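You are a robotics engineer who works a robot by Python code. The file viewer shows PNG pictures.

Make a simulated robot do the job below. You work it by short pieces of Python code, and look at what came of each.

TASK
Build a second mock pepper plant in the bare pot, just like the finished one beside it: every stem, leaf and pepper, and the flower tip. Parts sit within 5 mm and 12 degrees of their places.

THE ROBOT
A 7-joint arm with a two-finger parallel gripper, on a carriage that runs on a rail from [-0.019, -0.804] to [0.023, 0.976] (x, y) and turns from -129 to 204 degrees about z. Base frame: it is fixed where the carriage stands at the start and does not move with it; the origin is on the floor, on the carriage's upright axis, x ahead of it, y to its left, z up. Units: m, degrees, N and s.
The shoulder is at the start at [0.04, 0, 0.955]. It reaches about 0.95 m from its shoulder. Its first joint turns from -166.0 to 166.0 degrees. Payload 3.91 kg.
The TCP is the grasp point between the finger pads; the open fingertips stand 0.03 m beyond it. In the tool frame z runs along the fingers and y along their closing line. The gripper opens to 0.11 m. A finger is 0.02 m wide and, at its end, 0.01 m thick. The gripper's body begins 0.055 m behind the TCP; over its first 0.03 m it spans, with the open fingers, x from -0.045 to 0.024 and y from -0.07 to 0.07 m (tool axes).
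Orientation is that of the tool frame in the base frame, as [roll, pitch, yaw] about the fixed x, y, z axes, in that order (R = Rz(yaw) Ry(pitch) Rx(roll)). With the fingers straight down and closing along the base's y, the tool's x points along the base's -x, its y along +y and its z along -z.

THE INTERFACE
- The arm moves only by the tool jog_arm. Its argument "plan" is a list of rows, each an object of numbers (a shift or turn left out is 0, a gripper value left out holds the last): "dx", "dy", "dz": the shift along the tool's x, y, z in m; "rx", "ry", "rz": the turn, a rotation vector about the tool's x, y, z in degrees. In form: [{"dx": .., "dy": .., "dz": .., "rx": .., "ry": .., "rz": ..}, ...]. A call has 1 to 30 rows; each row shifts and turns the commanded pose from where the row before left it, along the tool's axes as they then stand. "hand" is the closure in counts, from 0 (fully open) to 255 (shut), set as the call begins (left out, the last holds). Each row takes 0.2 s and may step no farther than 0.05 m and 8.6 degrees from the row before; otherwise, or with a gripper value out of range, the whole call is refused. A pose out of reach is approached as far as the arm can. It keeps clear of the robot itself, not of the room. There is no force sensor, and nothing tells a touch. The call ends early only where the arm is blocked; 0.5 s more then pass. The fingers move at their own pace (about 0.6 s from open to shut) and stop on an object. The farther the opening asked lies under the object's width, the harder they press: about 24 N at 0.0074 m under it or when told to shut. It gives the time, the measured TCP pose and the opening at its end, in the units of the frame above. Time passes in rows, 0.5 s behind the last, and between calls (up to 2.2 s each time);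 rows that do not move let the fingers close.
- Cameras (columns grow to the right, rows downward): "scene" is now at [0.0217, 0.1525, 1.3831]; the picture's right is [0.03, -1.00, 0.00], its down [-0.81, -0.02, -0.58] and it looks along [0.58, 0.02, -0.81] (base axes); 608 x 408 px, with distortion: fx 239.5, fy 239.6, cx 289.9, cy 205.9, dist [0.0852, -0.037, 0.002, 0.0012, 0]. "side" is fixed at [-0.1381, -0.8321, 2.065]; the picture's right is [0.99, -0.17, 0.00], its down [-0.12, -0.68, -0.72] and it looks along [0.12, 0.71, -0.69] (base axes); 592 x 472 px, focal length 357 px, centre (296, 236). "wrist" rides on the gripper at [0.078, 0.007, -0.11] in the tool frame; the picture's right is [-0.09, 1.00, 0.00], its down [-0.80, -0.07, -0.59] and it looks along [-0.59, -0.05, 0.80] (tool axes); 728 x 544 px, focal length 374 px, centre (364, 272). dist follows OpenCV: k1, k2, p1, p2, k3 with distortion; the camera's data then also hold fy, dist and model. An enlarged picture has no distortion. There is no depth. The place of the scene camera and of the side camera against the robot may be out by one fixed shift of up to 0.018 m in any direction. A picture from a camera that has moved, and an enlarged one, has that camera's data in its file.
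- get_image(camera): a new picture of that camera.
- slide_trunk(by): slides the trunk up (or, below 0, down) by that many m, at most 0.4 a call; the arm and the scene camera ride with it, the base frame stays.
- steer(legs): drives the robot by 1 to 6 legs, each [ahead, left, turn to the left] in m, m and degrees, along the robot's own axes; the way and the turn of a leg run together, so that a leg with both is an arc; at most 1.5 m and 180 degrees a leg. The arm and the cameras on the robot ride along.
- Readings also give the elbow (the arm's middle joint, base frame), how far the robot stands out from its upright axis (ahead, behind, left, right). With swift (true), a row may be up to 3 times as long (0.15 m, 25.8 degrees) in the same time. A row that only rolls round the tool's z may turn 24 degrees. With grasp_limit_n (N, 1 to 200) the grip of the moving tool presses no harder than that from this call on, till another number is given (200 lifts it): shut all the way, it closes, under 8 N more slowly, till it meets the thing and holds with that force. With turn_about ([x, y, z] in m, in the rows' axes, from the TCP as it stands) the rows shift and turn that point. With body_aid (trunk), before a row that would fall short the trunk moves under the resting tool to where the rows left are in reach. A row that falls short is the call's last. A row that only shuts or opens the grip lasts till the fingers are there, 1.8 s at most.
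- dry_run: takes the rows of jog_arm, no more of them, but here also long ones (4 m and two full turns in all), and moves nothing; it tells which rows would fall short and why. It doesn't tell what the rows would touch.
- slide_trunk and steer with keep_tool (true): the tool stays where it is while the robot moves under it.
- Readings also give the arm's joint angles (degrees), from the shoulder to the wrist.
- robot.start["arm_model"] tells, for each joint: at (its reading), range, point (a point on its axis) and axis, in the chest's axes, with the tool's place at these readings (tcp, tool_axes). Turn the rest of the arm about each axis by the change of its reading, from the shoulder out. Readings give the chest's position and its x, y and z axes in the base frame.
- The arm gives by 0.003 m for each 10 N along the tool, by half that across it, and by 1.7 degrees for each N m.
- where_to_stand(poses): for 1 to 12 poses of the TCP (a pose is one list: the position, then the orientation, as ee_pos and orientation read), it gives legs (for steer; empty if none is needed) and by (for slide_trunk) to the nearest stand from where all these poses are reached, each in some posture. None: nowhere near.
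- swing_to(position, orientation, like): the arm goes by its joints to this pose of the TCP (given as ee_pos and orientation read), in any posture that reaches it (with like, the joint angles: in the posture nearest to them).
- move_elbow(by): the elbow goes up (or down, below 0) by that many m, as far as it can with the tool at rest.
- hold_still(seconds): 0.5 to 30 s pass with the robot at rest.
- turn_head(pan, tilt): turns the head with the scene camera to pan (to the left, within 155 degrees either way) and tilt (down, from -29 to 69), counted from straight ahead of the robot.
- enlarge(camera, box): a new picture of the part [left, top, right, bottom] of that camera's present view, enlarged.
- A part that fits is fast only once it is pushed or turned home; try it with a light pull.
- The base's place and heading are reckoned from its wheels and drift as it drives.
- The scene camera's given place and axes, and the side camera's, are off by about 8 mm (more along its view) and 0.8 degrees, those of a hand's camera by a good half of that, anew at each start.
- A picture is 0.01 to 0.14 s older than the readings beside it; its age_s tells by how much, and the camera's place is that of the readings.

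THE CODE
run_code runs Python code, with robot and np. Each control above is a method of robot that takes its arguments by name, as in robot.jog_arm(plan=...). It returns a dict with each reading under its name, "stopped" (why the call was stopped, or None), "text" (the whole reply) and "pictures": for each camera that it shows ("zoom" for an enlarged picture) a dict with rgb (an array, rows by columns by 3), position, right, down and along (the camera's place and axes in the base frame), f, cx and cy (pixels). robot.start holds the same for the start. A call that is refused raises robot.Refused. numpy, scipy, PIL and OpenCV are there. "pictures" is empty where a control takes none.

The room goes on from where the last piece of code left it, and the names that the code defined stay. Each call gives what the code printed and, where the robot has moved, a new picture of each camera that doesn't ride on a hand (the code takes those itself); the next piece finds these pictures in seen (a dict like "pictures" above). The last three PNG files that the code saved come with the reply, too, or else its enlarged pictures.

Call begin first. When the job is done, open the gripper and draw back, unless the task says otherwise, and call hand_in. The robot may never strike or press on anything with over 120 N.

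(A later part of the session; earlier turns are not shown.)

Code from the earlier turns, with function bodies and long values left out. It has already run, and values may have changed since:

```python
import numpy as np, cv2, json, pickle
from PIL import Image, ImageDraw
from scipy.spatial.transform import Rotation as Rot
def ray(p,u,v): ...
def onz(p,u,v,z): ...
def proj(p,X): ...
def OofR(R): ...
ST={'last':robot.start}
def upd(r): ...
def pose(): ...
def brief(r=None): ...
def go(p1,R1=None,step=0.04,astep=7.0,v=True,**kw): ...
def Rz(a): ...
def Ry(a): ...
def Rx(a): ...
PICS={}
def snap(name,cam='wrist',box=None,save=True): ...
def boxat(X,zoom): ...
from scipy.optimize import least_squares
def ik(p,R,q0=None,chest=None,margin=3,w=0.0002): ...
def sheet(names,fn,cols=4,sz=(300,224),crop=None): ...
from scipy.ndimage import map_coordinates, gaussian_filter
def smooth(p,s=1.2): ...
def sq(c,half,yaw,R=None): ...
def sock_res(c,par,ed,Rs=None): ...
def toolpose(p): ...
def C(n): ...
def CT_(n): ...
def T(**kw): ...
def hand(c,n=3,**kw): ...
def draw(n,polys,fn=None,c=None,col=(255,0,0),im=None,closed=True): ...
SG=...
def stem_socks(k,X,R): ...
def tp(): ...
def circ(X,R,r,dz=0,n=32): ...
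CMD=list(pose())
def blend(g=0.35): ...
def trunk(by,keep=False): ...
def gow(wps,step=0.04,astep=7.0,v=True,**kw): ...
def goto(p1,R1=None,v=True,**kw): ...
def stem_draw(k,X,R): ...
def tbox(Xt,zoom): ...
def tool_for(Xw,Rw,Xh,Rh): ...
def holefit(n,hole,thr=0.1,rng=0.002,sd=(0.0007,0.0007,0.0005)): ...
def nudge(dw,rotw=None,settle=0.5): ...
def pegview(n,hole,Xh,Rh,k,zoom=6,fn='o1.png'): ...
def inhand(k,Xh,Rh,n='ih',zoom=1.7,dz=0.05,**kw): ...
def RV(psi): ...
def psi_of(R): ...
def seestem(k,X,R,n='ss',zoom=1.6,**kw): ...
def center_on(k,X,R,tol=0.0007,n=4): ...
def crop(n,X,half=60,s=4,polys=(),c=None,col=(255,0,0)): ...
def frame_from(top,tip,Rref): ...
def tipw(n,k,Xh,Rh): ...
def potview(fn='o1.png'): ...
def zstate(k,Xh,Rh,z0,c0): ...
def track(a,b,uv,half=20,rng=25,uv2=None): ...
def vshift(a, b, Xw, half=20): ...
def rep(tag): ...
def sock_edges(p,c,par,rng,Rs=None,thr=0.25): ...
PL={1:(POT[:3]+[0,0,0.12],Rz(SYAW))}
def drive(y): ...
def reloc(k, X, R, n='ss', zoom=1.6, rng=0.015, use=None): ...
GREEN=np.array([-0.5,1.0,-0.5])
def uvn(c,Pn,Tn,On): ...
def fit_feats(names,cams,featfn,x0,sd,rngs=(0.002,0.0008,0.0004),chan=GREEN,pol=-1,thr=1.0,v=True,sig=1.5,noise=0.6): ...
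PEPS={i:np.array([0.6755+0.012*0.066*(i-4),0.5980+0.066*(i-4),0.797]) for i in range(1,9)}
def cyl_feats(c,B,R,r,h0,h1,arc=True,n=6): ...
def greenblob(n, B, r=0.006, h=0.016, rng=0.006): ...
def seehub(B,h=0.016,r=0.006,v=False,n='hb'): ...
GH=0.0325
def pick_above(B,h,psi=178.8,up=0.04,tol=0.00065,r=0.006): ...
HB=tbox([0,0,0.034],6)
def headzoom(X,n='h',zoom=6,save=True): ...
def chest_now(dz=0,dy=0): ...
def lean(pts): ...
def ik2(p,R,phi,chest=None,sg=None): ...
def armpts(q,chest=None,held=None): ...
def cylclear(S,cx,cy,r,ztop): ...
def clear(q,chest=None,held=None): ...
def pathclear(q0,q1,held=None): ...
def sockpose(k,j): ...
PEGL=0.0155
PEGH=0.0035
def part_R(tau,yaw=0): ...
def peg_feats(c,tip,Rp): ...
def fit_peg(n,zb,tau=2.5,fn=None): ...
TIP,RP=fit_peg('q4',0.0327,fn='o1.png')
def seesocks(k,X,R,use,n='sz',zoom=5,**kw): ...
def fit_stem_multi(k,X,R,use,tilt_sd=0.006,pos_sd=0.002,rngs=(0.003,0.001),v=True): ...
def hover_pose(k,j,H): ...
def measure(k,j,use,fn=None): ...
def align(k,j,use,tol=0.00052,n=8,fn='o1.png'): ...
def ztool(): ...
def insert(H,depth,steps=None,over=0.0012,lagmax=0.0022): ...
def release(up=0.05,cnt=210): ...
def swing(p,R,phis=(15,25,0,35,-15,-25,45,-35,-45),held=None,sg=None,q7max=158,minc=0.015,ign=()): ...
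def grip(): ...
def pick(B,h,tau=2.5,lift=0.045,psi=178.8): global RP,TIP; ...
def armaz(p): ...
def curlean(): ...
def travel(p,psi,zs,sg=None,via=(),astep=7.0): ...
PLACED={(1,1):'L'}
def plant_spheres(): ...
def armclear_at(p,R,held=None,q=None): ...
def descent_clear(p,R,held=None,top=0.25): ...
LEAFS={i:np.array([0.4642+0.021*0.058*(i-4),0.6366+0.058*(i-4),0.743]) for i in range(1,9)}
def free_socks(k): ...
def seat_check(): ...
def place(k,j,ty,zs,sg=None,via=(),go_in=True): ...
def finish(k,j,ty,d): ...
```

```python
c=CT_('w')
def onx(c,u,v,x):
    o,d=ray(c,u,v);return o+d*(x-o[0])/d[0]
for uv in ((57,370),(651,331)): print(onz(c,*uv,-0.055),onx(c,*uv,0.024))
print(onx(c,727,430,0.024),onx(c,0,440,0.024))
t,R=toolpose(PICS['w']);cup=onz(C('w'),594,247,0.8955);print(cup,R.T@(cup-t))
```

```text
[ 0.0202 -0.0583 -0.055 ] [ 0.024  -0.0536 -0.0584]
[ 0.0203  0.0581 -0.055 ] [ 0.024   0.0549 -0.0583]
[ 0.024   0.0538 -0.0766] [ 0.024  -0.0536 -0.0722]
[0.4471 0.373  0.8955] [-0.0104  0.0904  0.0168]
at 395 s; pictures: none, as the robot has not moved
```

```python
pick(LEAFS[1],0.02)
SLOT=np.r_[LEAFS[4]+[0.001,0,0],178.8,0.00468,0.0038,0.001]
Rt=Rz(178.8)@Ry(0.5)@RP.T
p=SLOT[:3]+[0,0,0.024]-Rt@TIP
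gow([(CMD[0]+[0,0.03,0.03],None),(p+[0,0,0.04],Rt)],step=0.025,v=False);goto(p,Rt,step=0.02)
for i in range(6):
    snap('sl','wrist',boxat(SLOT[:3],5),False);h=holefit('sl',SLOT,sd=(.0015,.0015,.0004));t,R=toolpose(PICS['sl']);tip=t+R@TIP;d=h[:3]-tip;print(d*1000,h[3],OofR(R@RP))
    if max(abs(d[:2]))<0.00055:break
    nudge([d[0]*.9,d[1]*.9,0])
im=draw('sl',[sq(h[:3],h[4],h[3])]);draw('sl',[sq(np.r_[tip[:2],h[2]],PEGH,0,R@RP)],'o1.png',col=(0,255,255),im=im);
```

```text
hub [460.5 462.7 743. ] off [  0.15   0.89 -72.63] sc 33
hub [460.5 462.7 743. ] off [  0.15   0.88 -72.63] sc 34
hub [460.7 463.3 743. ] off [ -0.47   0.14 -73.83] sc 31
at grip [-0.67  0.2  33.76] zb 32.9
width 0.0107
x [-0.1257  0.0742 -0.0289] n 15 res 0.44/0.9
t 410.8 pos [0.4678, 0.6364, 0.8157] ori [179.9, 2.0, -1.2] w 0.0107 q [-21.2, 39.9, -20.9, 122.4, 33.0, 25.1, 154.6] base [0.0181, 0.6124, -0.6] chestz 1.0685 elb [0.3114, 0.7004, 1.3387]  
[ -1.577    0.8662 -24.2279] 178.78158611206166 [  0.1129   0.5378 178.9782]
[ -1.0183  -0.5482 -23.6061] 178.63799223151852 [  0.1      0.6482 178.8655]
[  0.1647  -0.2875 -23.9029] 178.7361802348803 [  0.1178   0.5929 178.837 ]
at 413 s; pictures: scene, side, o0.png, o1.png
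```

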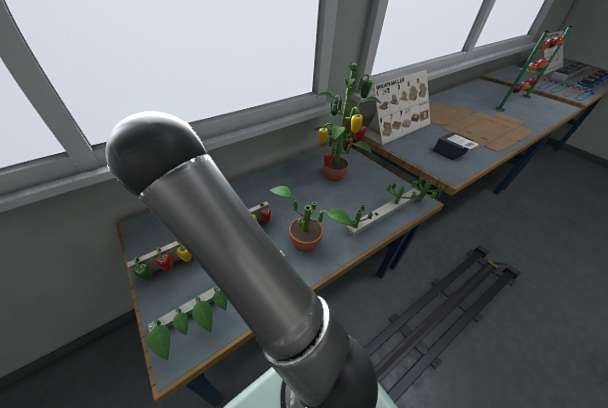

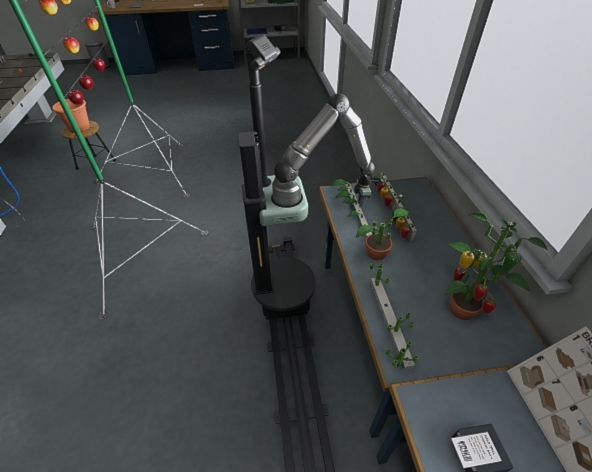

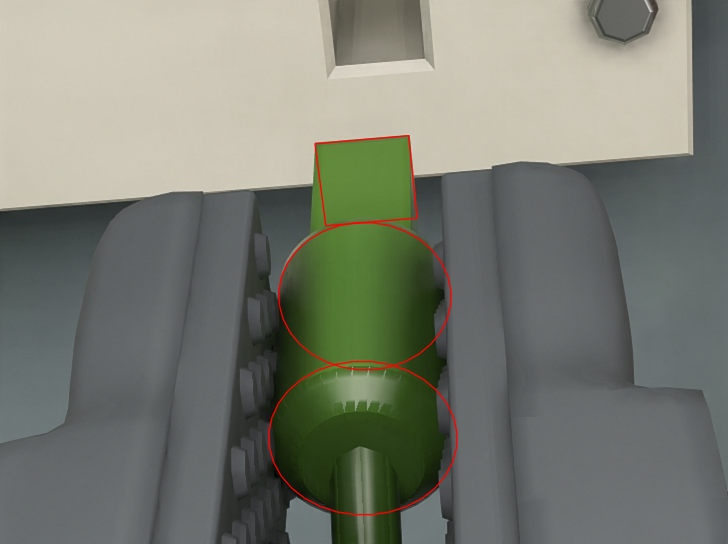

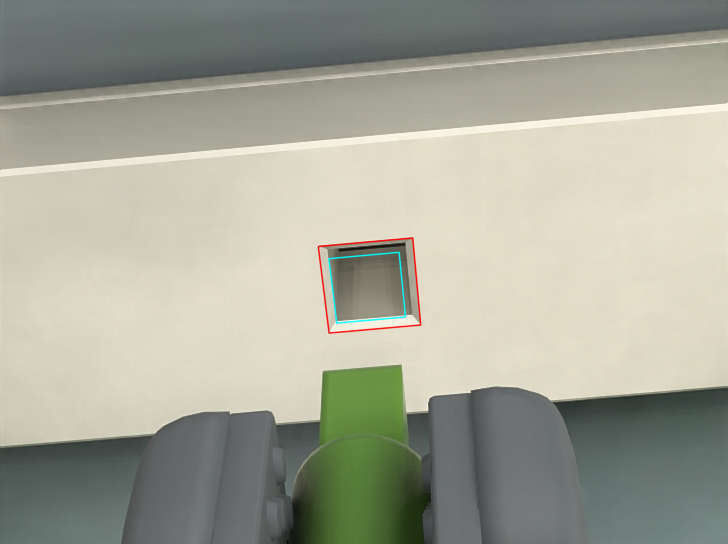

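```python
print(insert(-d[2],PEGL,over=0.0003));release();Image.fromarray(PICS['rl']['rgb']).save('o2.png')
travel(PEPS[2]+[0,0,0.10],179.3,0.99,sg=1)
for i,dp in enumerate([(0,0,0.085),(0.045,-0.03,0.10),(-0.005,0.05,0.10)]):
    go(PEPS[2]+dp,RV(179.3),step=0.03,v=False)
    snap('j%dz'%i,'wrist',boxat(PEPS[2]+[0,0,.003],6),False)
brief()
sheet(['j0z','j1z','j2z'],'o1.png',cols=2,sz=(728,544))
```

```text
lags [ 0.4 -0.4  0.4  0.2 -0.1  0.6 -0.1 -0.5]
True
travel dpsi 0 q [-6.0, 49.8, -34.4, 70.5, 28.0, 67.9, 150.9] lean -26 elb [0.3662, 0.6245, 1.298]
t 429.8 pos [0.6708, 0.5165, 0.8982] ori [-179.9, -0.1, -1.0] w 0.0198 q [-10.1, 54.4, -31.9, 77.8, 31.2, 56.5, 152.4] base [0.0181, 0.6124, -0.6] chestz 1.0797 elb [0.3801, 0.65, 1.271]
at 430 s; pictures: scene, side, o2.png, o1.png
```

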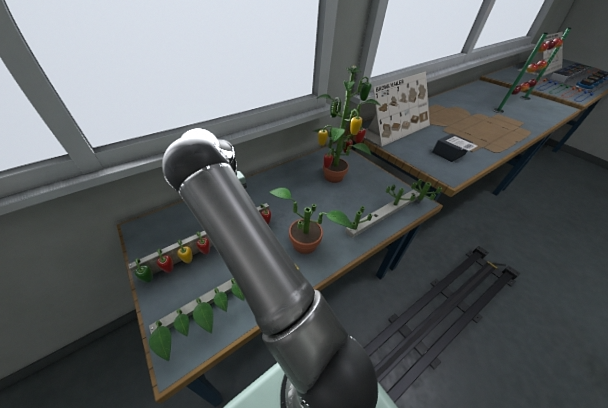

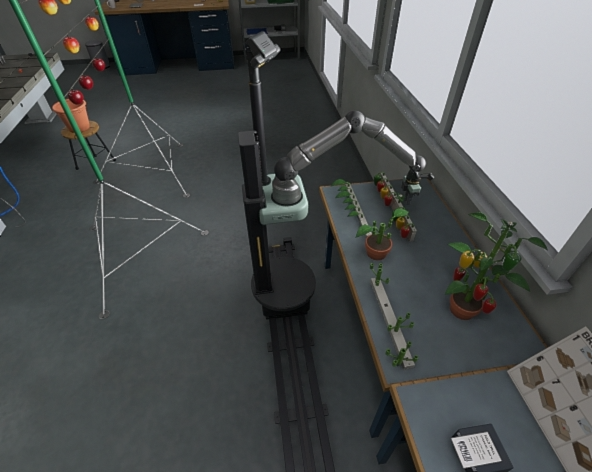

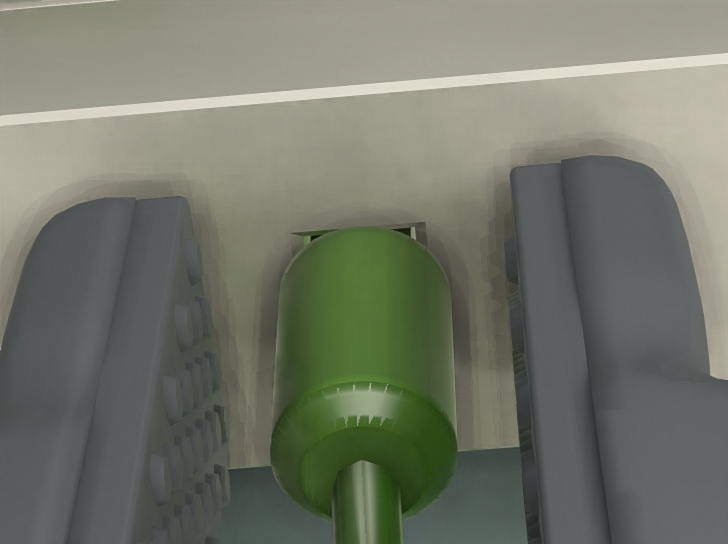

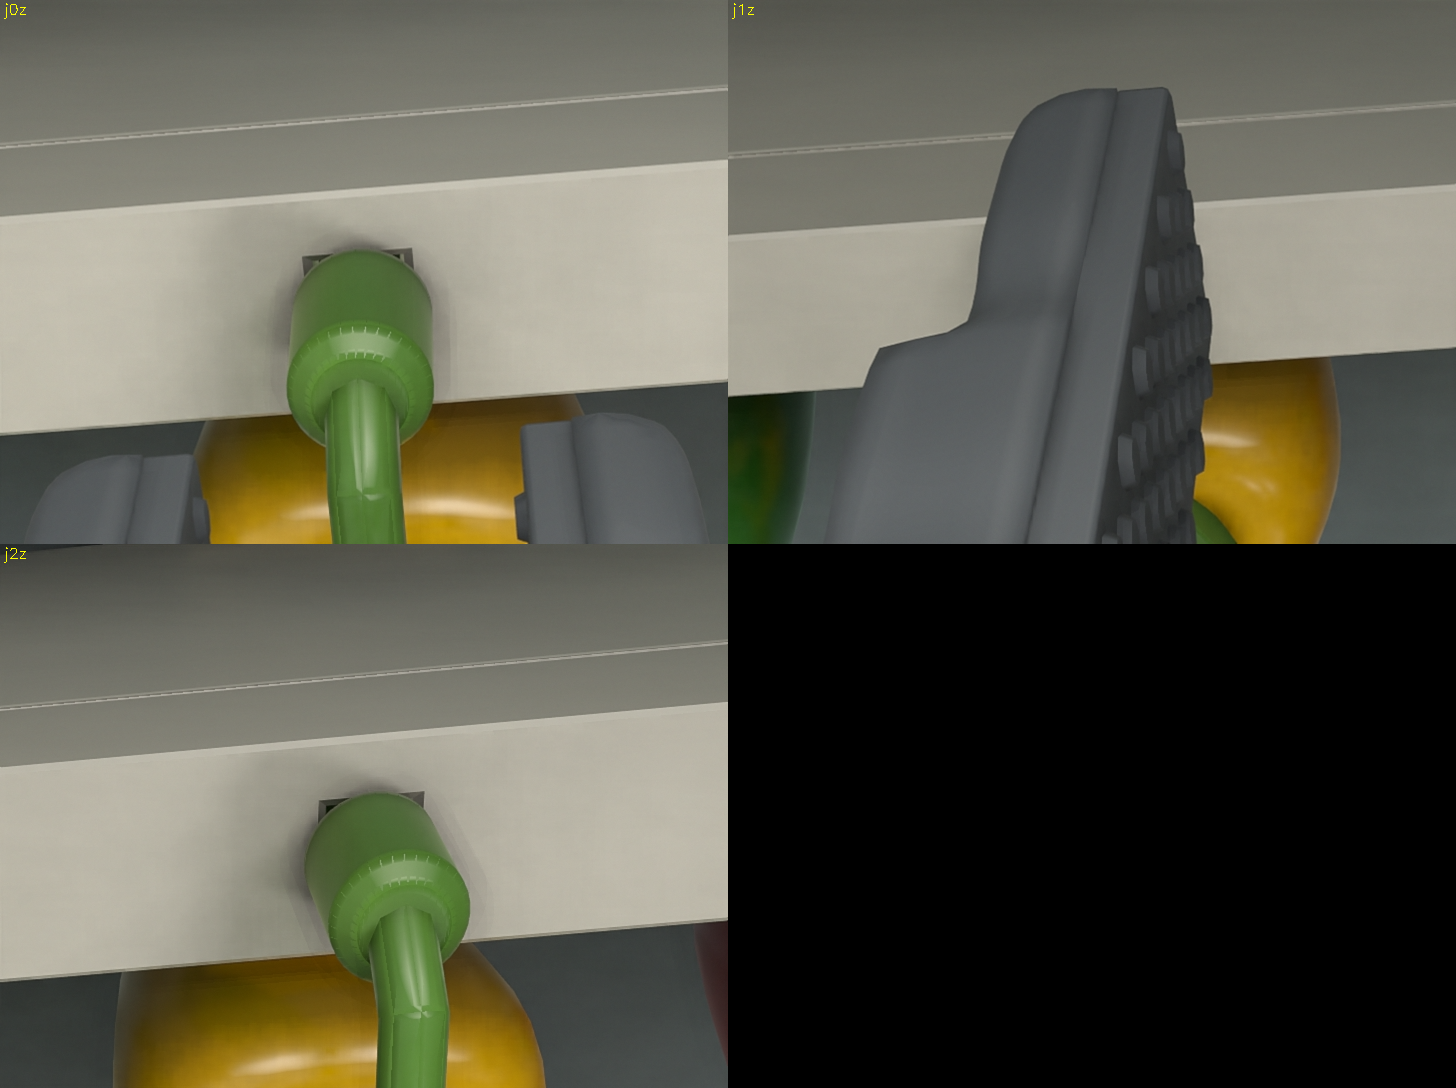

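```python
print(T(j0z=(302,257),j2z=(318,257)),T(j0z=(412,248),j2z=(424,248)))
for i,dp in ((3,(0.02,0.10,0.10)),(4,(0.03,-0.085,0.10))):
    go(PEPS[2]+dp+[0,0,0.05],RV(179.3),step=0.03,v=False)
    if i==3: go(PEPS[2]+dp,RV(179.3),step=0.03,v=False)
    snap('j%dz'%i,'wrist',boxat(PEPS[2]+[0,0,.003],6),False)
sheet(['j3z','j4z'],'o1.png',cols=2,sz=(728,544))
```

```text
(array([0.677 , 0.4711, 0.8029]), array([0.0001, 0.0001])) (array([0.6769, 0.4619, 0.8032]), array([0.0001, 0.0001]))
at 436 s; pictures: scene, side, o1.png
```

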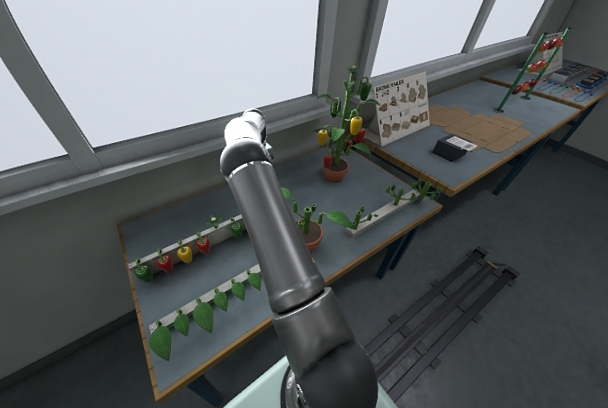

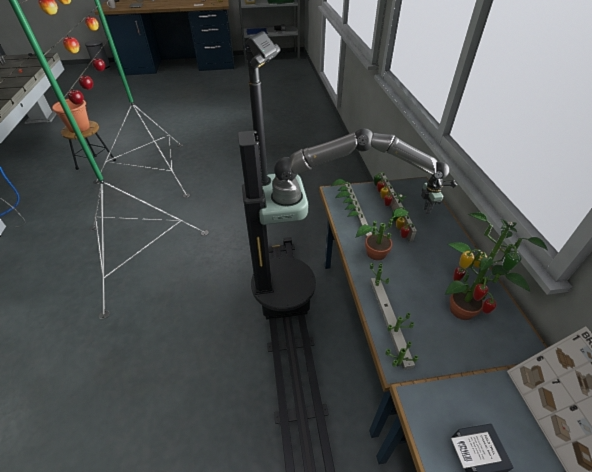

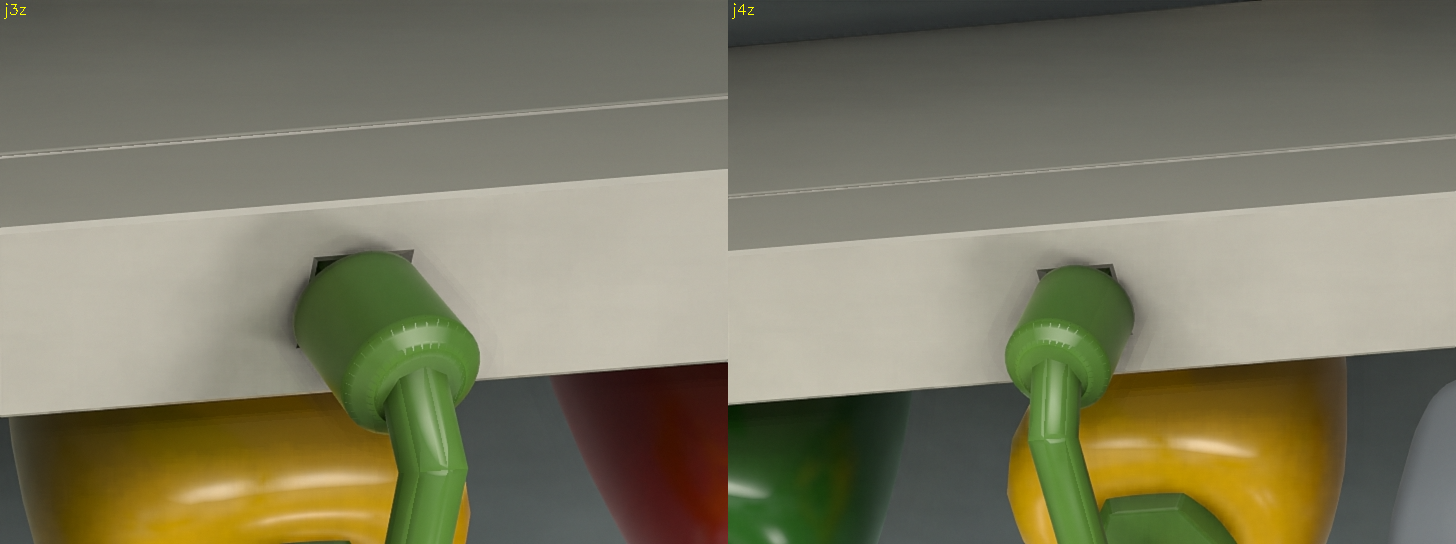

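```python
ca=T(j0z=(302,257),j2z=(318,257),j3z=(314,257),j4z=(309,270));cb=T(j0z=(412,248),j2z=(424,248),j3z=(414,250),j4z=(385,264));print(ca,cb,np.linalg.norm(ca[0]-cb[0]))
print('root',T(j0z=(359,378),j2z=(403,361),j3z=(423,365),j4z=(326,360)))
zr=(ca[0][2]+cb[0][2])/2;B2=(ca[0]+cb[0])/2-[0.0055,0,0]
for n,uv in (('k0p',(631,263)),('k0p',(458,277)),('k0p',(285,291)),('k1p',(354,275)),('k1p',(183,291)),('k2p',(427,267)),('k2p',(259,281))): print(onz(C(n),*uv,zr+0.015))
snap('w');print(T(w=(0,0),j4z=(0,0))[0] if 0 else '')
```

```text
(array([0.6761, 0.4711, 0.8018]), array([0.0005, 0.0004, 0.0001, 0.0008])) (array([0.6759, 0.4618, 0.8018]), array([0.0006, 0.0005, 0.0002, 0.0008])) 0.009314327889313974
root (array([0.6716, 0.4664, 0.8171]), array([0.0006, 0.0004, 0.    , 0.001 ]))
[0.6681 0.4002 0.8168]
[0.6699 0.4656 0.8168]
[0.6717 0.531  0.8168]
[0.6747 0.6644 0.8168]
[0.6754 0.73   0.8168]
[0.6768 0.7966 0.8168]
[0.6783 0.8617 0.8168]
at 436 s; pictures: w.png
```

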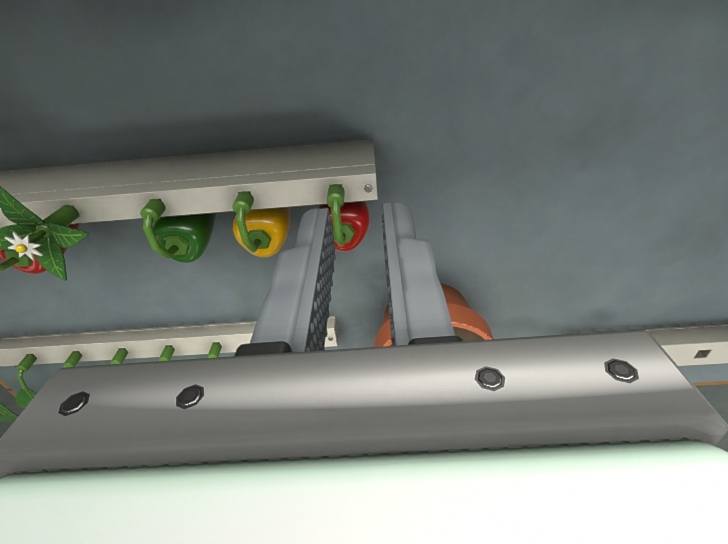

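```python
PEPS={i:np.array([0.6706+0.022*0.066*(i-2),0.4664+0.066*(i-2),0.8016]) for i in range(1,9)}
def sidezoom(X,n='sd',zoom=6):
    u,v=proj(robot.start['pictures']['side'],np.array(X))[0];w=592/zoom/2;h=472/zoom/2
    return snap(n,'side',[round(u-w),round(v-h),round(u+w),round(v+h)])
trunk(-0.07,keep=True)
goto(PEPS[1]+[0.02,0,0.072],RV(178.8),step=0.02)
sidezoom((0.64,0.39,0.96))
upd(robot.turn_head(pan=-25,tilt=42));headzoom((0.64,0.39,0.94));
```

```text
t 439.0 pos [0.6888, 0.3982, 0.8739] ori [179.9, 0.1, -1.2] w 0.0198 q [2.7, 58.1, -32.6, 61.8, 29.5, 67.6, 147.3] base [0.0181, 0.6124, -0.6] chestz 1.0114 elb [0.3934, 0.5762, 1.1848]
at 440 s; pictures: scene, side, sd.png, h.png
```

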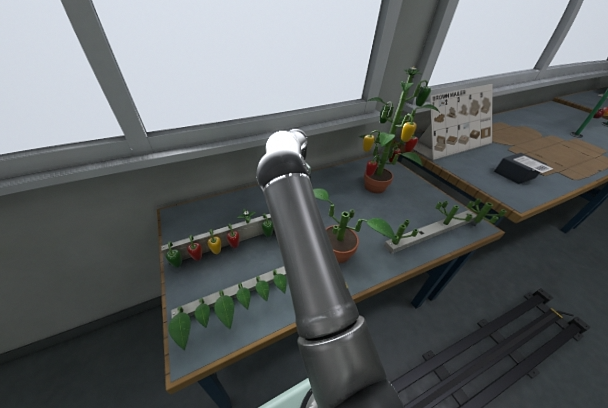

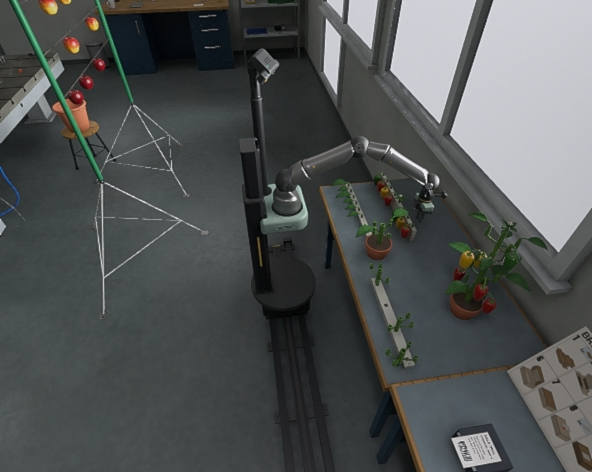

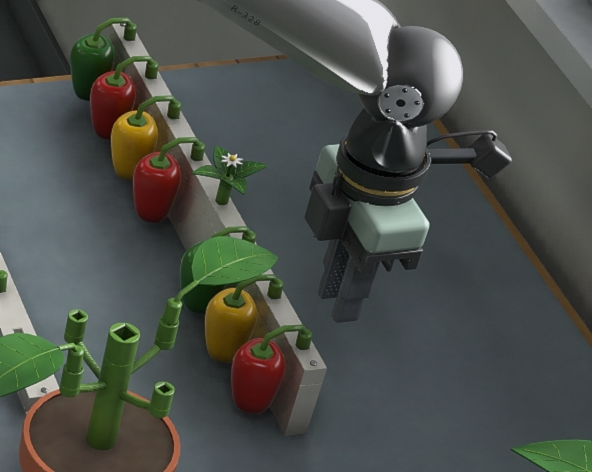

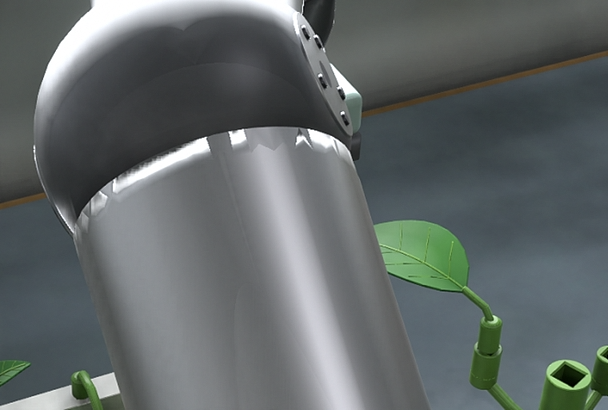

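```python
t,R=pose();cs=dict(PICS['sd'])
print('finger',proj(cs,t+R@[0,0.018,0.03]),'seen (345,320)','hub',proj(cs,PEPS[1]),'seen (303,345)','cup',proj(cs,sockpose(1,4)[0]),'seen (163,388)')
off=np.array([303,345])-proj(cs,PEPS[1])[0];cs['cx']+=off[0];cs['cy']+=off[1]
def ony(c,u,v,y):
    o,d=ray(c,u,v);return o+d*(y-o[1])/d[1]
print('leaf tip',ony(cs,277,259,0.389),onz(cs,277,259,0.921))
for uv,yy in (((315,239),-0.02),((322,212),-0.02),((305,213),0.02),((312,186),0.02),((348,210),-0.02)):
    X=ony(cs,*uv,t[1]+yy);print(uv,R.T@(X-t))
im=cv2.resize(PICS['sd']['rgb'][130:350,230:450],None,fx=3,fy=3,interpolation=cv2.INTER_CUBIC);Image.fromarray(np.clip(im*1.6,0,255).astype(np.uint8)).save('o1.png')
```

```text
finger [[325.4665 342.641 ]] seen (345,320) hub [[283.5573 365.6008]] seen (303,345) cup [[145.5194 408.1278]] seen (163,388)
leaf tip [0.6149 0.389  0.9175] [0.6126 0.3852 0.921 ]
(315, 239) [-0.0516  0.0212 -0.0709]
(322, 212) [-0.0525  0.0213 -0.0993]
(305, 213) [-0.0428 -0.019  -0.0643]
(312, 186) [-0.0434 -0.0189 -0.0929]
(348, 210) [-0.0301  0.0208 -0.0983]
at 440 s; pictures: o1.png
```

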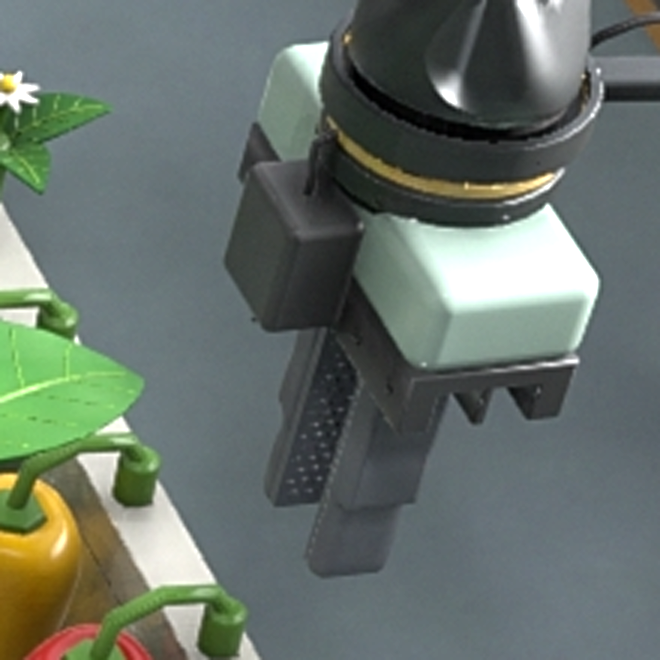

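```python
def fit_peg(n,zb,tau=2.5,fn=None,x0=0.0002,h=0.018):
    c=CT_(n);z=zb+PEGL
    def ff(c,x):
        Rp=part_R(tau,x[2]*1000);tip=np.array([x[0],x[1],z]);Pn,Tn,On=peg_feats(c,tip,Rp)
        Pn[-3:]+=Rp[:,1]*0.00015
        return Pn,Tn,On
    x,E=fit_feats([n],[c],ff,[x0+0.0007,0,0],[.002,.001,.003],rngs=(0.002,0.0008,0.0004))
    Rp=part_R(tau,x[2]*1000);tip=np.array([x[0],x[1],z]);B=tip+PEGL*Rp[:,2]
    if fn: draw(n,[sq(tip,PEGH,0,Rp),circ(B,Rp,0.0058,0.0),circ(B,Rp,0.006,h)],fn,c)
    return tip,Rp
def pick(B,h,tau=2.5,lift=0.045,psi=178.8,ox=0.0,gh=GH,peek=None):
    global TIP,RP
    if abs(ST['last']['gripper_width']-0.0205)>0.002: hand(209,n=4)
    R=RV(psi);off=R[:,0]*ox
    goto(B+off+[0,0,gh+0.04],R,v=False,step=0.03)
    for i in range(6):
        x,sc=seehub(B,h);t,Rt=toolpose(PICS['hb']);d=x+off-t
        if max(abs(d[:2]))<0.00065 or i==5:break
        nudge([d[0],d[1],0])
    print('hub',(x*1000).round(1),'off',(d*1000).round(2),'sc %.0f'%sc,'tries',i)
    if sc<15: raise RuntimeError('hub unclear')
    zs=[t[2],CMD[0][2]];dz=B[2]+gh-np.mean(zs)
    trunk(dz);x,sc=seehub(x,h);t,Rt=toolpose(PICS['hb']);zb=np.mean([t[2],zs[0]+dz,zs[1]+dz])-B[2];xb=Rt.T@(x-t)
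    print('at grip',(xb*1000).round(2),'zb %.1f'%(zb*1000))
    if np.hypot(xb[0]+ox,xb[1])>0.002: raise RuntimeError('off centre')
    if peek: peek()
    w=grip();print('width',w)
    trunk(0.02);trunk(0.025)
    snap('pg','wrist',HB,False);TIP,RP=fit_peg('pg',zb,tau,'o0.png',xb[0],h-0.002)
    if lift>0.046: trunk(lift-0.045)
    return x
pick(PEPS[1],0.016,ox=0.002,gh=0.032,lift=0.085,peek=lambda:sidezoom((0.64,0.39,0.92)))
sidezoom((0.64,0.39,0.92),'sd2');brief()
```

```text
hub [663.1 400.4 801.6] off [ -0.06  -0.28 -71.19] sc 31 tries 2
at grip [-3.45  0.1  32.37] zb 32.1
width 0.0106
x [-1.5526 -0.9915 -1.727 ] n 10 res 1.27/2.7
t 450.6 pos [0.6645, 0.3983, 0.9186] ori [179.9, 0.0, -1.2] w 0.0106 q [1.3, 54.2, -32.7, 69.7, 29.0, 64.1, 145.3] base [0.0181, 0.6124, -0.6] chestz 1.0539 elb [0.3793, 0.5854, 1.2522]
at 451 s; pictures: scene, side, sd.png, o0.png, sd2.png
```

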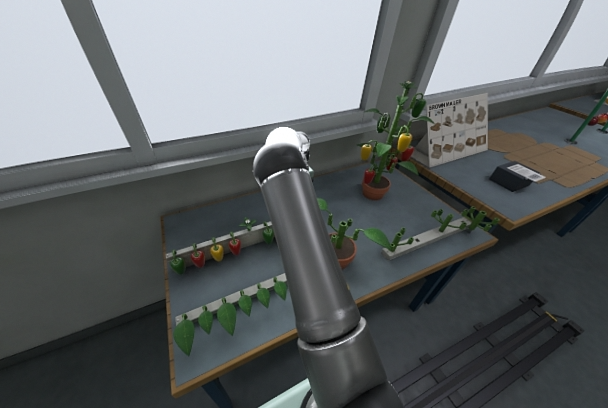

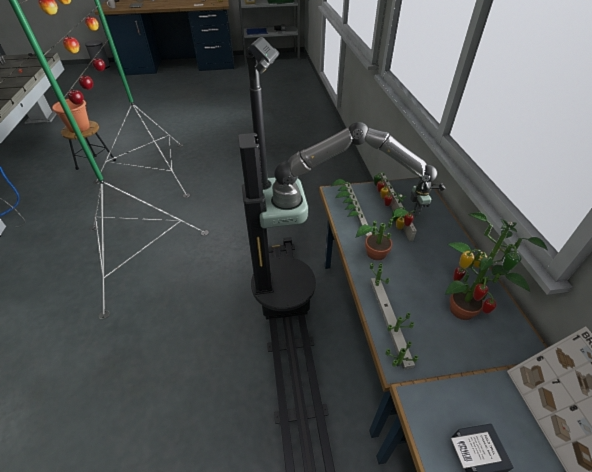

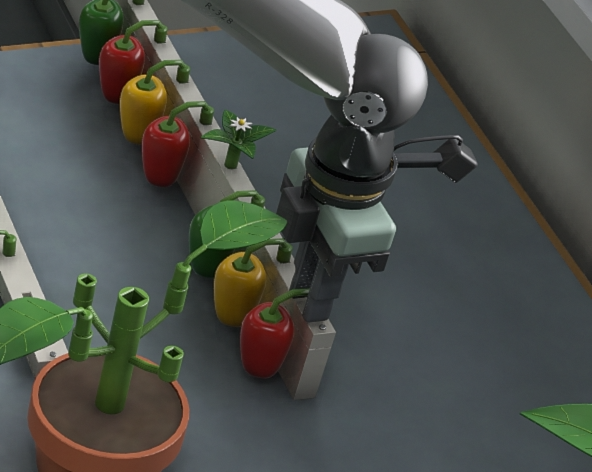

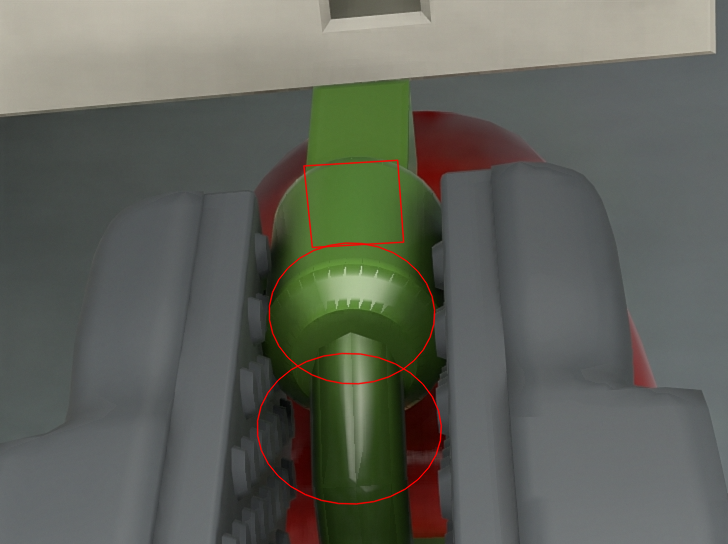

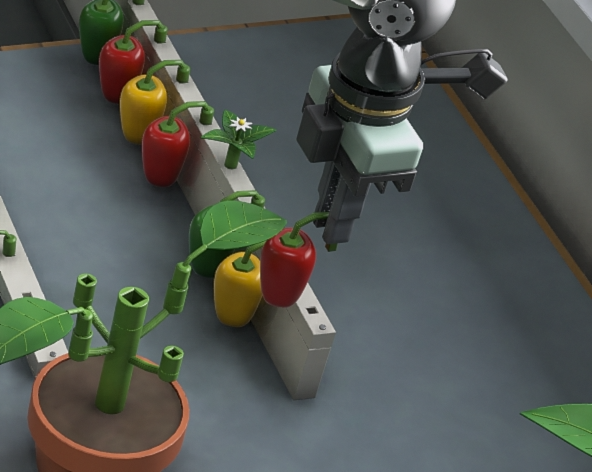

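```python
def greenblob(n,B,r=0.006,h=0.016,rng=0.005):
    c=C(n);g=np.clip(smooth(PICS[n],2.0)@GREEN,5,30);Pn,Tn,On=cyl_feats(c,B,np.eye(3),r,0.002,h*0.6)
    t=np.arange(-rng,rng+1e-6,0.0003);D=np.stack(np.meshgrid(t,t,[0]),-1).reshape(-1,3)
    f=lambda Q:(lambda uv:map_coordinates(g,[uv[:,1]-.5,uv[:,0]-.5],order=1,mode='nearest').reshape(len(D),-1))(proj(c,(D[:,None]+Q[None]).reshape(-1,3)))
    s=f(Pn-0.0008*On)-f(Pn+0.0008*On);sc=np.minimum(s[:,12:].mean(1),s[:,:12].mean(1)*1.5)+0.2*s.mean(1)
    return B+D[sc.argmax()],sc.max()
print(greenblob('j0z',PEPS[2]),greenblob('j3z',PEPS[2]),greenblob('hb',PEPS[1]))
gow([(CMD[0]+[0.03,0,0.005],None),(CMD[0]+[0.035,0.0,0.08],None)],step=0.015)
snap('pg','wrist',HB,False);TIP,RP=fit_peg('pg',0.0321,2.5,'o0.png',0.0035,0.014)
sidezoom(CMD[0]-[0.03,0,0.03]);
```

```text
(array([0.6713, 0.4668, 0.8016]), np.float64(29.77372099429808)) (array([0.6707, 0.4662, 0.8016]), np.float64(27.232935906157824)) (array([0.6695, 0.3999, 0.8016]), np.float64(22.779607010249684))
t 453.6 pos [0.6994, 0.4005, 0.9986] ori [179.9, 0.0, -1.2] w 0.0106 q [3.7, 55.4, -33.5, 53.2, 27.5, 77.9, 150.3] base [0.0181, 0.6124, -0.6] chestz 1.0539 elb [0.3814, 0.5698, 1.246]  
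x [ 4.7659  0.3866 -0.5068] n 15 res 0.21/1.0
at 454 s; pictures: scene, side, o0.png, sd.png
```

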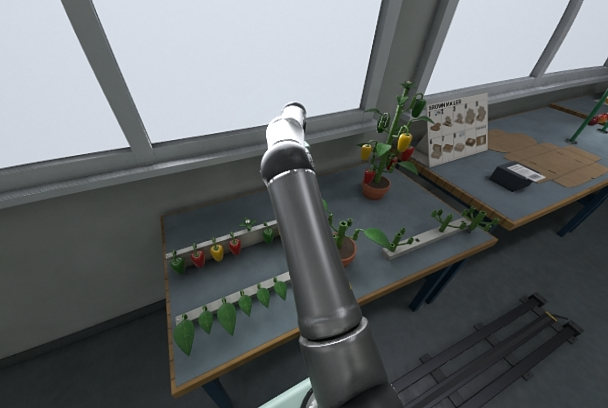

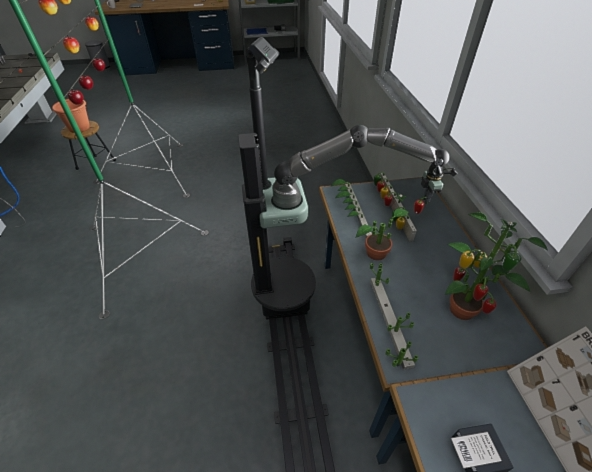

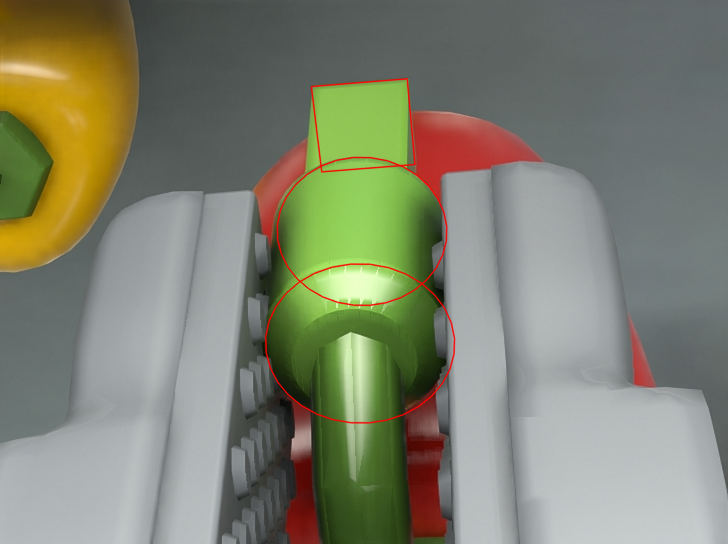

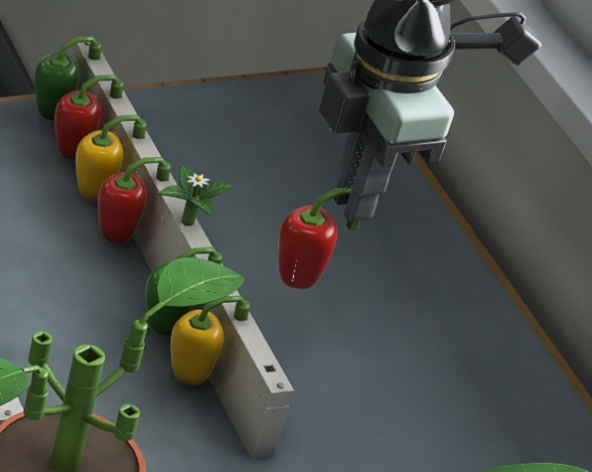

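```python
RP=RP@Rx(0.7)
d=place(1,4,'P',1.08,go_in=False);snap('w');brief()
```

```text
travel dpsi 114 q [25.4, 26.2, -17.0, 85.7, 7.8, 69.5, 23.7] lean -8 elb [0.2274, 0.519, 1.38]
{'arm': 0.092, 'hand': 0.003}
 fit [0, 4] X [464.3 327.9 917.5] rpy [ -0.3    0.35 -67.75] res 0.55/7.6
  sock-tip [  0.53  -0.21 -21.64] peg rpy in socket [0.74 0.28 0.12] 
t 461.0 pos [0.4834, 0.279, 0.967] ori [-179.8, 1.8, 112.9] w 0.0106 q [25.5, 32.4, -16.0, 95.7, 9.3, 51.7, 22.0] base [0.0181, 0.6124, -0.6] chestz 1.0539 elb [0.2629, 0.5014, 1.3555]
at 461 s; pictures: scene, side, o1.png, w.png
```

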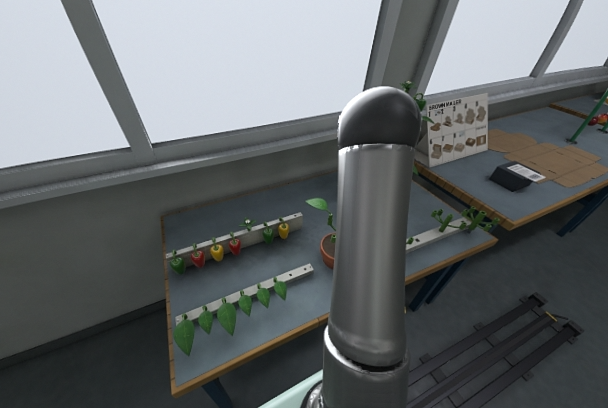

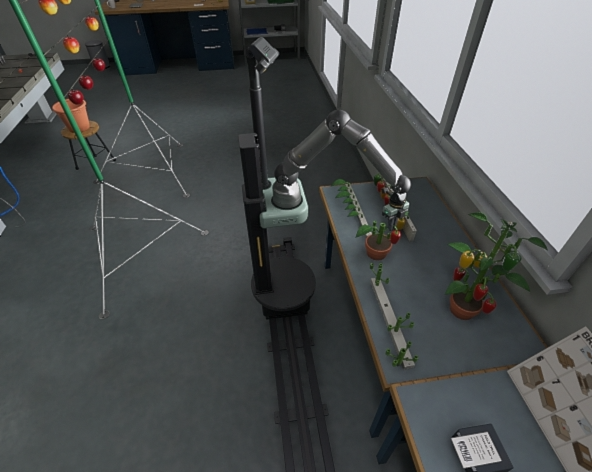

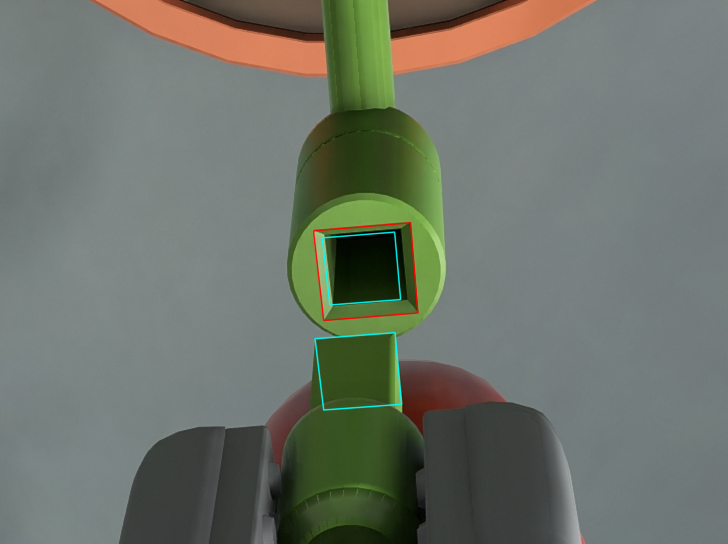

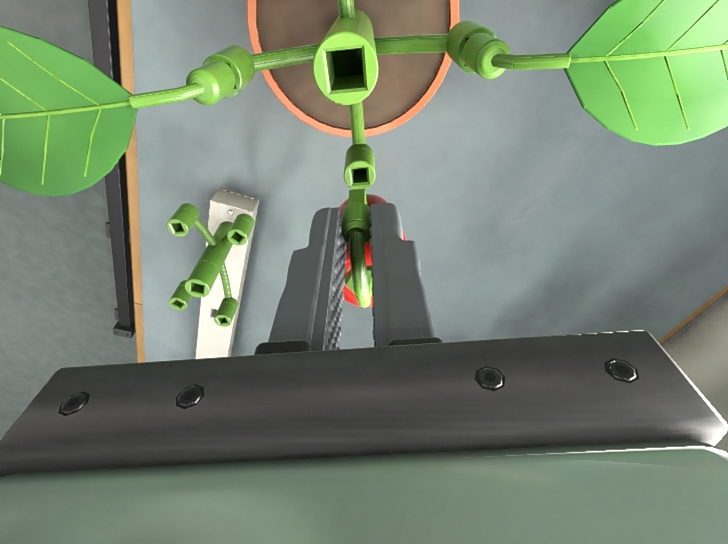

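```python
PL[1]=(np.array([0.4643,0.3270,0.9160]),Rz(292.7))
def fit_stem_multi(k,X,R,use,tilt_sd=0.005,pos_sd=(0.003,0.003,0.0004),rngs=(0.003,0.001),v=True):
    names=seesocks(k,X,R,use);X0,R0=X.copy(),R.copy();x=np.zeros(6);cams={n:C(n) for n in names};pos_sd=np.array(pos_sd)
    def un(x): return X0+x[:3],Rot.from_rotvec(x[3:]).as_matrix()@R0
    for rng in rngs:
        X,R=un(x);E=[]
        for n in names:
            j=int(n[-1]);c=cams[n];s=stem_socks(k,X,R)[j]
            ed=sock_edges(PICS[n],c,s,max(3,int(rng*c['f']/((s[:3]-c['position'])@c['along']))),R)
            if len(ed)>=3:E.append((c,j,ed))
        if not E: raise RuntimeError('no socket found')
        def res(x):
            X,R=un(x);S=stem_socks(k,X,R)
            r=np.concatenate([sock_res(c,S[j],ed,R)/1.0 for c,j,ed in E]);r=np.sign(r)*np.sqrt(4*np.log1p(r*r/4))
            return np.r_[r,x[:3]/pos_sd,x[3:5]/tilt_sd,x[5]/0.05]
        if rng==rngs[0]:
            def res0(y):
                z=np.r_[y[0],y[1],0,0,0,y[2]];X,R=un(z);S=stem_socks(k,X,R);return np.r_[np.concatenate([sock_res(c,S[j],ed,R) for c,j,ed in E]),y[2]/0.02]
            y=least_squares(res0,np.zeros(3),x_scale=[.001,.001,.01],loss='soft_l1',f_scale=2).x;x=np.r_[y[0],y[1],0,0,0,y[2]]
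        s=least_squares(res,x,x_scale=[.001]*3+[.01]*3);x=s.x
    X,R=un(x)
    if v: print(' fit',[j for c,j,ed in E],'X',(X*1000).round(1),'rpy',OofR(R).round(2),'res %.2f'%(np.median(abs(s.fun[:-6]))),end=' ')
    return X,R,[j for c,j,ed in E]
d,XR=align(1,4,free_socks(1));finish(1,4,'P',d);sidezoom((0.47,0.33,0.9));
```

```text
fit [0, 4] X [463.9 327.6 916.3] rpy [ -0.03  -0.1  -67.39] res 0.28   sock-tip [  0.63  -0.55 -22.45] peg rpy in socket [ 0.47  0.74 -0.25] 
 fit [0, 4] X [464.  327.5 916.2] rpy [ -0.02  -0.1  -67.39] res 0.24   sock-tip [  0.66  -0.58 -22.43] peg rpy in socket [ 0.46  0.74 -0.25] 
 fit [0, 4] X [464.3 327.4 916.1] rpy [ -0.02  -0.04 -67.38] res 0.20   sock-tip [ -0.36   1.13 -22.36] peg rpy in socket [ 0.43  0.7  -0.23] 
 fit [0, 4] X [464.1 327.6 915.7] rpy [ -0.01   0.26 -67.42] res 0.33   sock-tip [  0.04   0.02 -21.88] peg rpy in socket [ 0.46  0.47 -0.19] 
lags [1.4 0.6 0.1 0.5 1.3 0.4 1.2 1.9]
extra 1 mm: cup shift px [3.9 2. ] (free would be +5.5) hub [0.2 1.4]
at 473 s; pictures: scene, side, o2.png, sd.png
```

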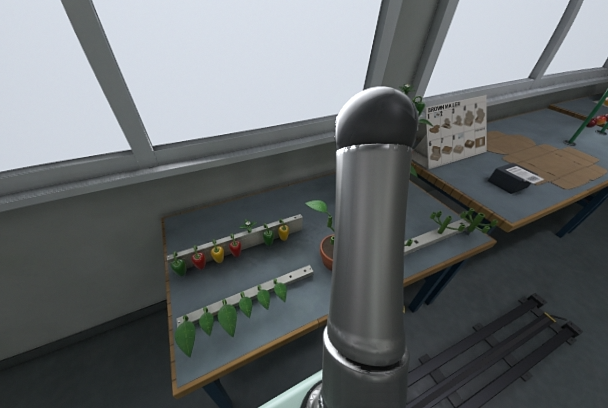

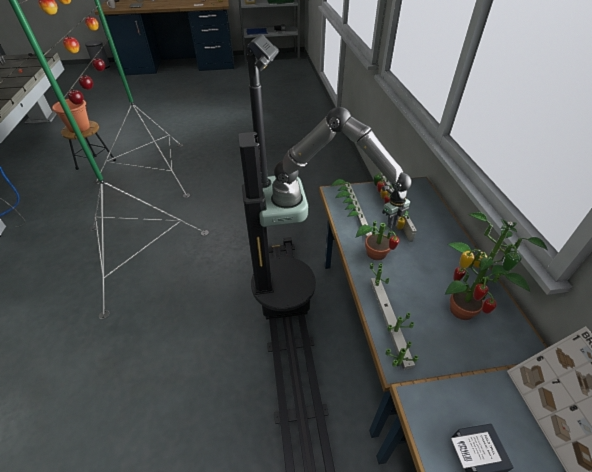

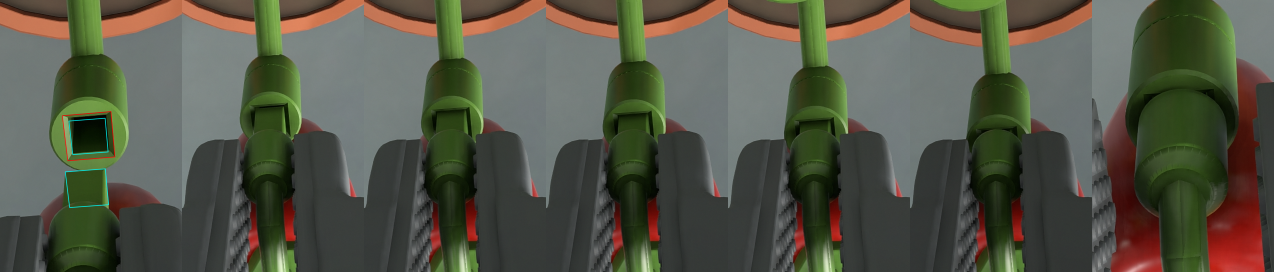

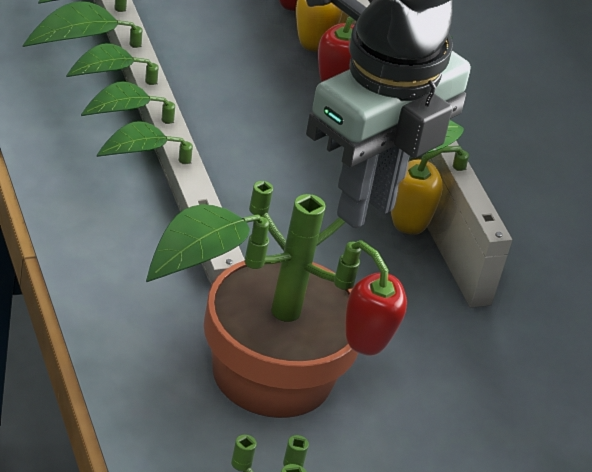

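```python
for a_,b_ in (((191,260),(626,213)),((103,196),(514,153)),((81,351),(547,298)),((0,275),(432,229))):
    X,e_=T(k0p=a_,k1p=b_);print(X,e_.max().round(4),(X-PEPS[4])*1000)
c=CT_('f200')
for uv in ((142,290),(92,307),(63,410),(12,543),(533,263),(577,268),(604,370),(659,543),(160,200),(515,170)):
    print(uv,onx(c,*uv,0.008)*1000)
```

```text
[0.6744 0.5625 0.8371] 0.0 [  0.855  -35.8972  35.5381]
[0.7106 0.5975 0.8376] 0.0001 [37.0613 -0.9375 36.0408]
[0.6396 0.5989 0.8366] 0.0001 [-33.8956   0.5083  34.9846]
[0.6797 0.6337 0.8333] 0.0001 [ 6.1484 35.332  31.6515]
(142, 290) [  8.     -22.4269   5.2698]
(92, 307) [  8.     -27.7575   2.4794]
(63, 410) [  8.     -26.9993 -16.3348]
(12, 543) [  8.     -27.4861 -34.7853]
(533, 263) [ 8.     22.4417  4.2348]
(577, 268) [ 8.     27.0911  2.4408]
(604, 370) [  8.      26.8301 -16.4863]
(659, 543) [  8.      27.2301 -39.914 ]
(160, 200) [  8.     -23.5741  27.3325]
(515, 170) [ 8.     22.9073 27.1924]
at 473 s; pictures: none, as the robot has not moved
```

```python
OPEN=213
def pick(B,h,tau=2.5,lift=0.045,psi=178.8,ox=0.0,gh=GH,peek=None):
    global TIP,RP
    if abs(ST['last']['gripper_width']-0.0185)>0.0012: hand(OPEN,n=5)
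    R=RV(psi);off=R[:,0]*ox
    goto(B+off+[0,0,gh+0.04],R,v=False,step=0.03)
    for i in range(6):
        x,sc=seehub(B,h);t,Rt=toolpose(PICS['hb']);d=x+off-t
        if np.hypot(*(x-B)[:2])>0.004: draw('hb',[circ(x,np.eye(3),0.006,0)],'o0.png');raise RuntimeError('hub far from slot %s'%(x-B))
        if max(abs(d[:2]))<0.00065 or i==5:break
        nudge([d[0],d[1],0])
    print('hub',(x*1000).round(1),'off',(d*1000).round(2),'sc %.0f'%sc,'tries',i,'w',ST['last']['gripper_width'])
    if sc<10: raise RuntimeError('hub unclear')
    zs=[t[2],CMD[0][2]];dz=B[2]+gh-np.mean(zs)
    trunk(dz);x,sc=seehub(x,h);t,Rt=toolpose(PICS['hb']);zb=np.mean([t[2],zs[0]+dz,zs[1]+dz])-B[2];xb=Rt.T@(x-t)
    print('at grip',(xb*1000).round(2),'zb %.1f'%(zb*1000))
    if np.hypot(xb[0]+ox,xb[1])>0.002: raise RuntimeError('off centre')
    if peek: peek()
    w=grip();print('width',w)
    trunk(0.02);trunk(lift-0.02)
    snap('pg','wrist',HB,False);TIP,RP=fit_peg('pg',zb,tau,'o0.png',xb[0],h-0.002)
    return x
def insert(H,depth,steps=None,over=0.0006,lagmax=0.0022):
    z0=np.mean([ztool()[2],CMD[0][2]]);c0=CMD[0][2];ims=[]
    goals=steps or [-0.002,0.001,0.003,0.0055,0.009,0.0125,depth-0.001,depth+over]
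    done=0;lags=[]
    for g in goals:
        trunk(-(H+g-done));done=H+g;t=ztool();lag=(t[2]-z0)+done;lags.append(lag);ims.append(PICS['zz']['rgb'][:,182:546])
        if len(lags)==1: l0=lag*0.6
        if lag-l0>lagmax and g<depth-0.0015:
            print('BLOCKED at',g,np.round(np.array(lags)*1000,1));sheet(ims,'o2.png',cols=len(ims),sz=(182,272));trunk(g+0.004);return False
    print('lags',np.round(np.array(lags)*1000,1));sheet(ims,'o2.png',cols=len(ims),sz=(182,272));return True
travel(PEPS[5]+[0,0,0.08],178.8,1.0,sg=-1)
pick(PEPS[5],0.016,gh=0.032,lift=0.06);brief()
```

```text
travel dpsi 246 q [16.9, 47.4, 39.2, 73.6, -30.1, 69.5, -156.0] lean 28 elb [0.3504, 0.5502, 1.2986]
hub [675.6 664.9 801.6] off [  0.51   0.1  -71.64] sc 30 tries 2 w 0.0195
at grip [ 0.52 -0.88 32.31] zb 32.1
width 0.0106
x [ 1.2496 -0.1297  0.7485] n 15 res 0.31/1.7
t 493.3 pos [0.6753, 0.6642, 0.8937] ori [180.0, 0.0, -0.9] w 0.0106 q [16.2, 56.5, 35.8, 78.0, -35.6, 56.9, -152.6] base [0.0181, 0.6124, -0.6] chestz 1.0858 elb [0.3822, 0.5424, 1.2689]
at 493 s; pictures: scene, side, o0.png
```

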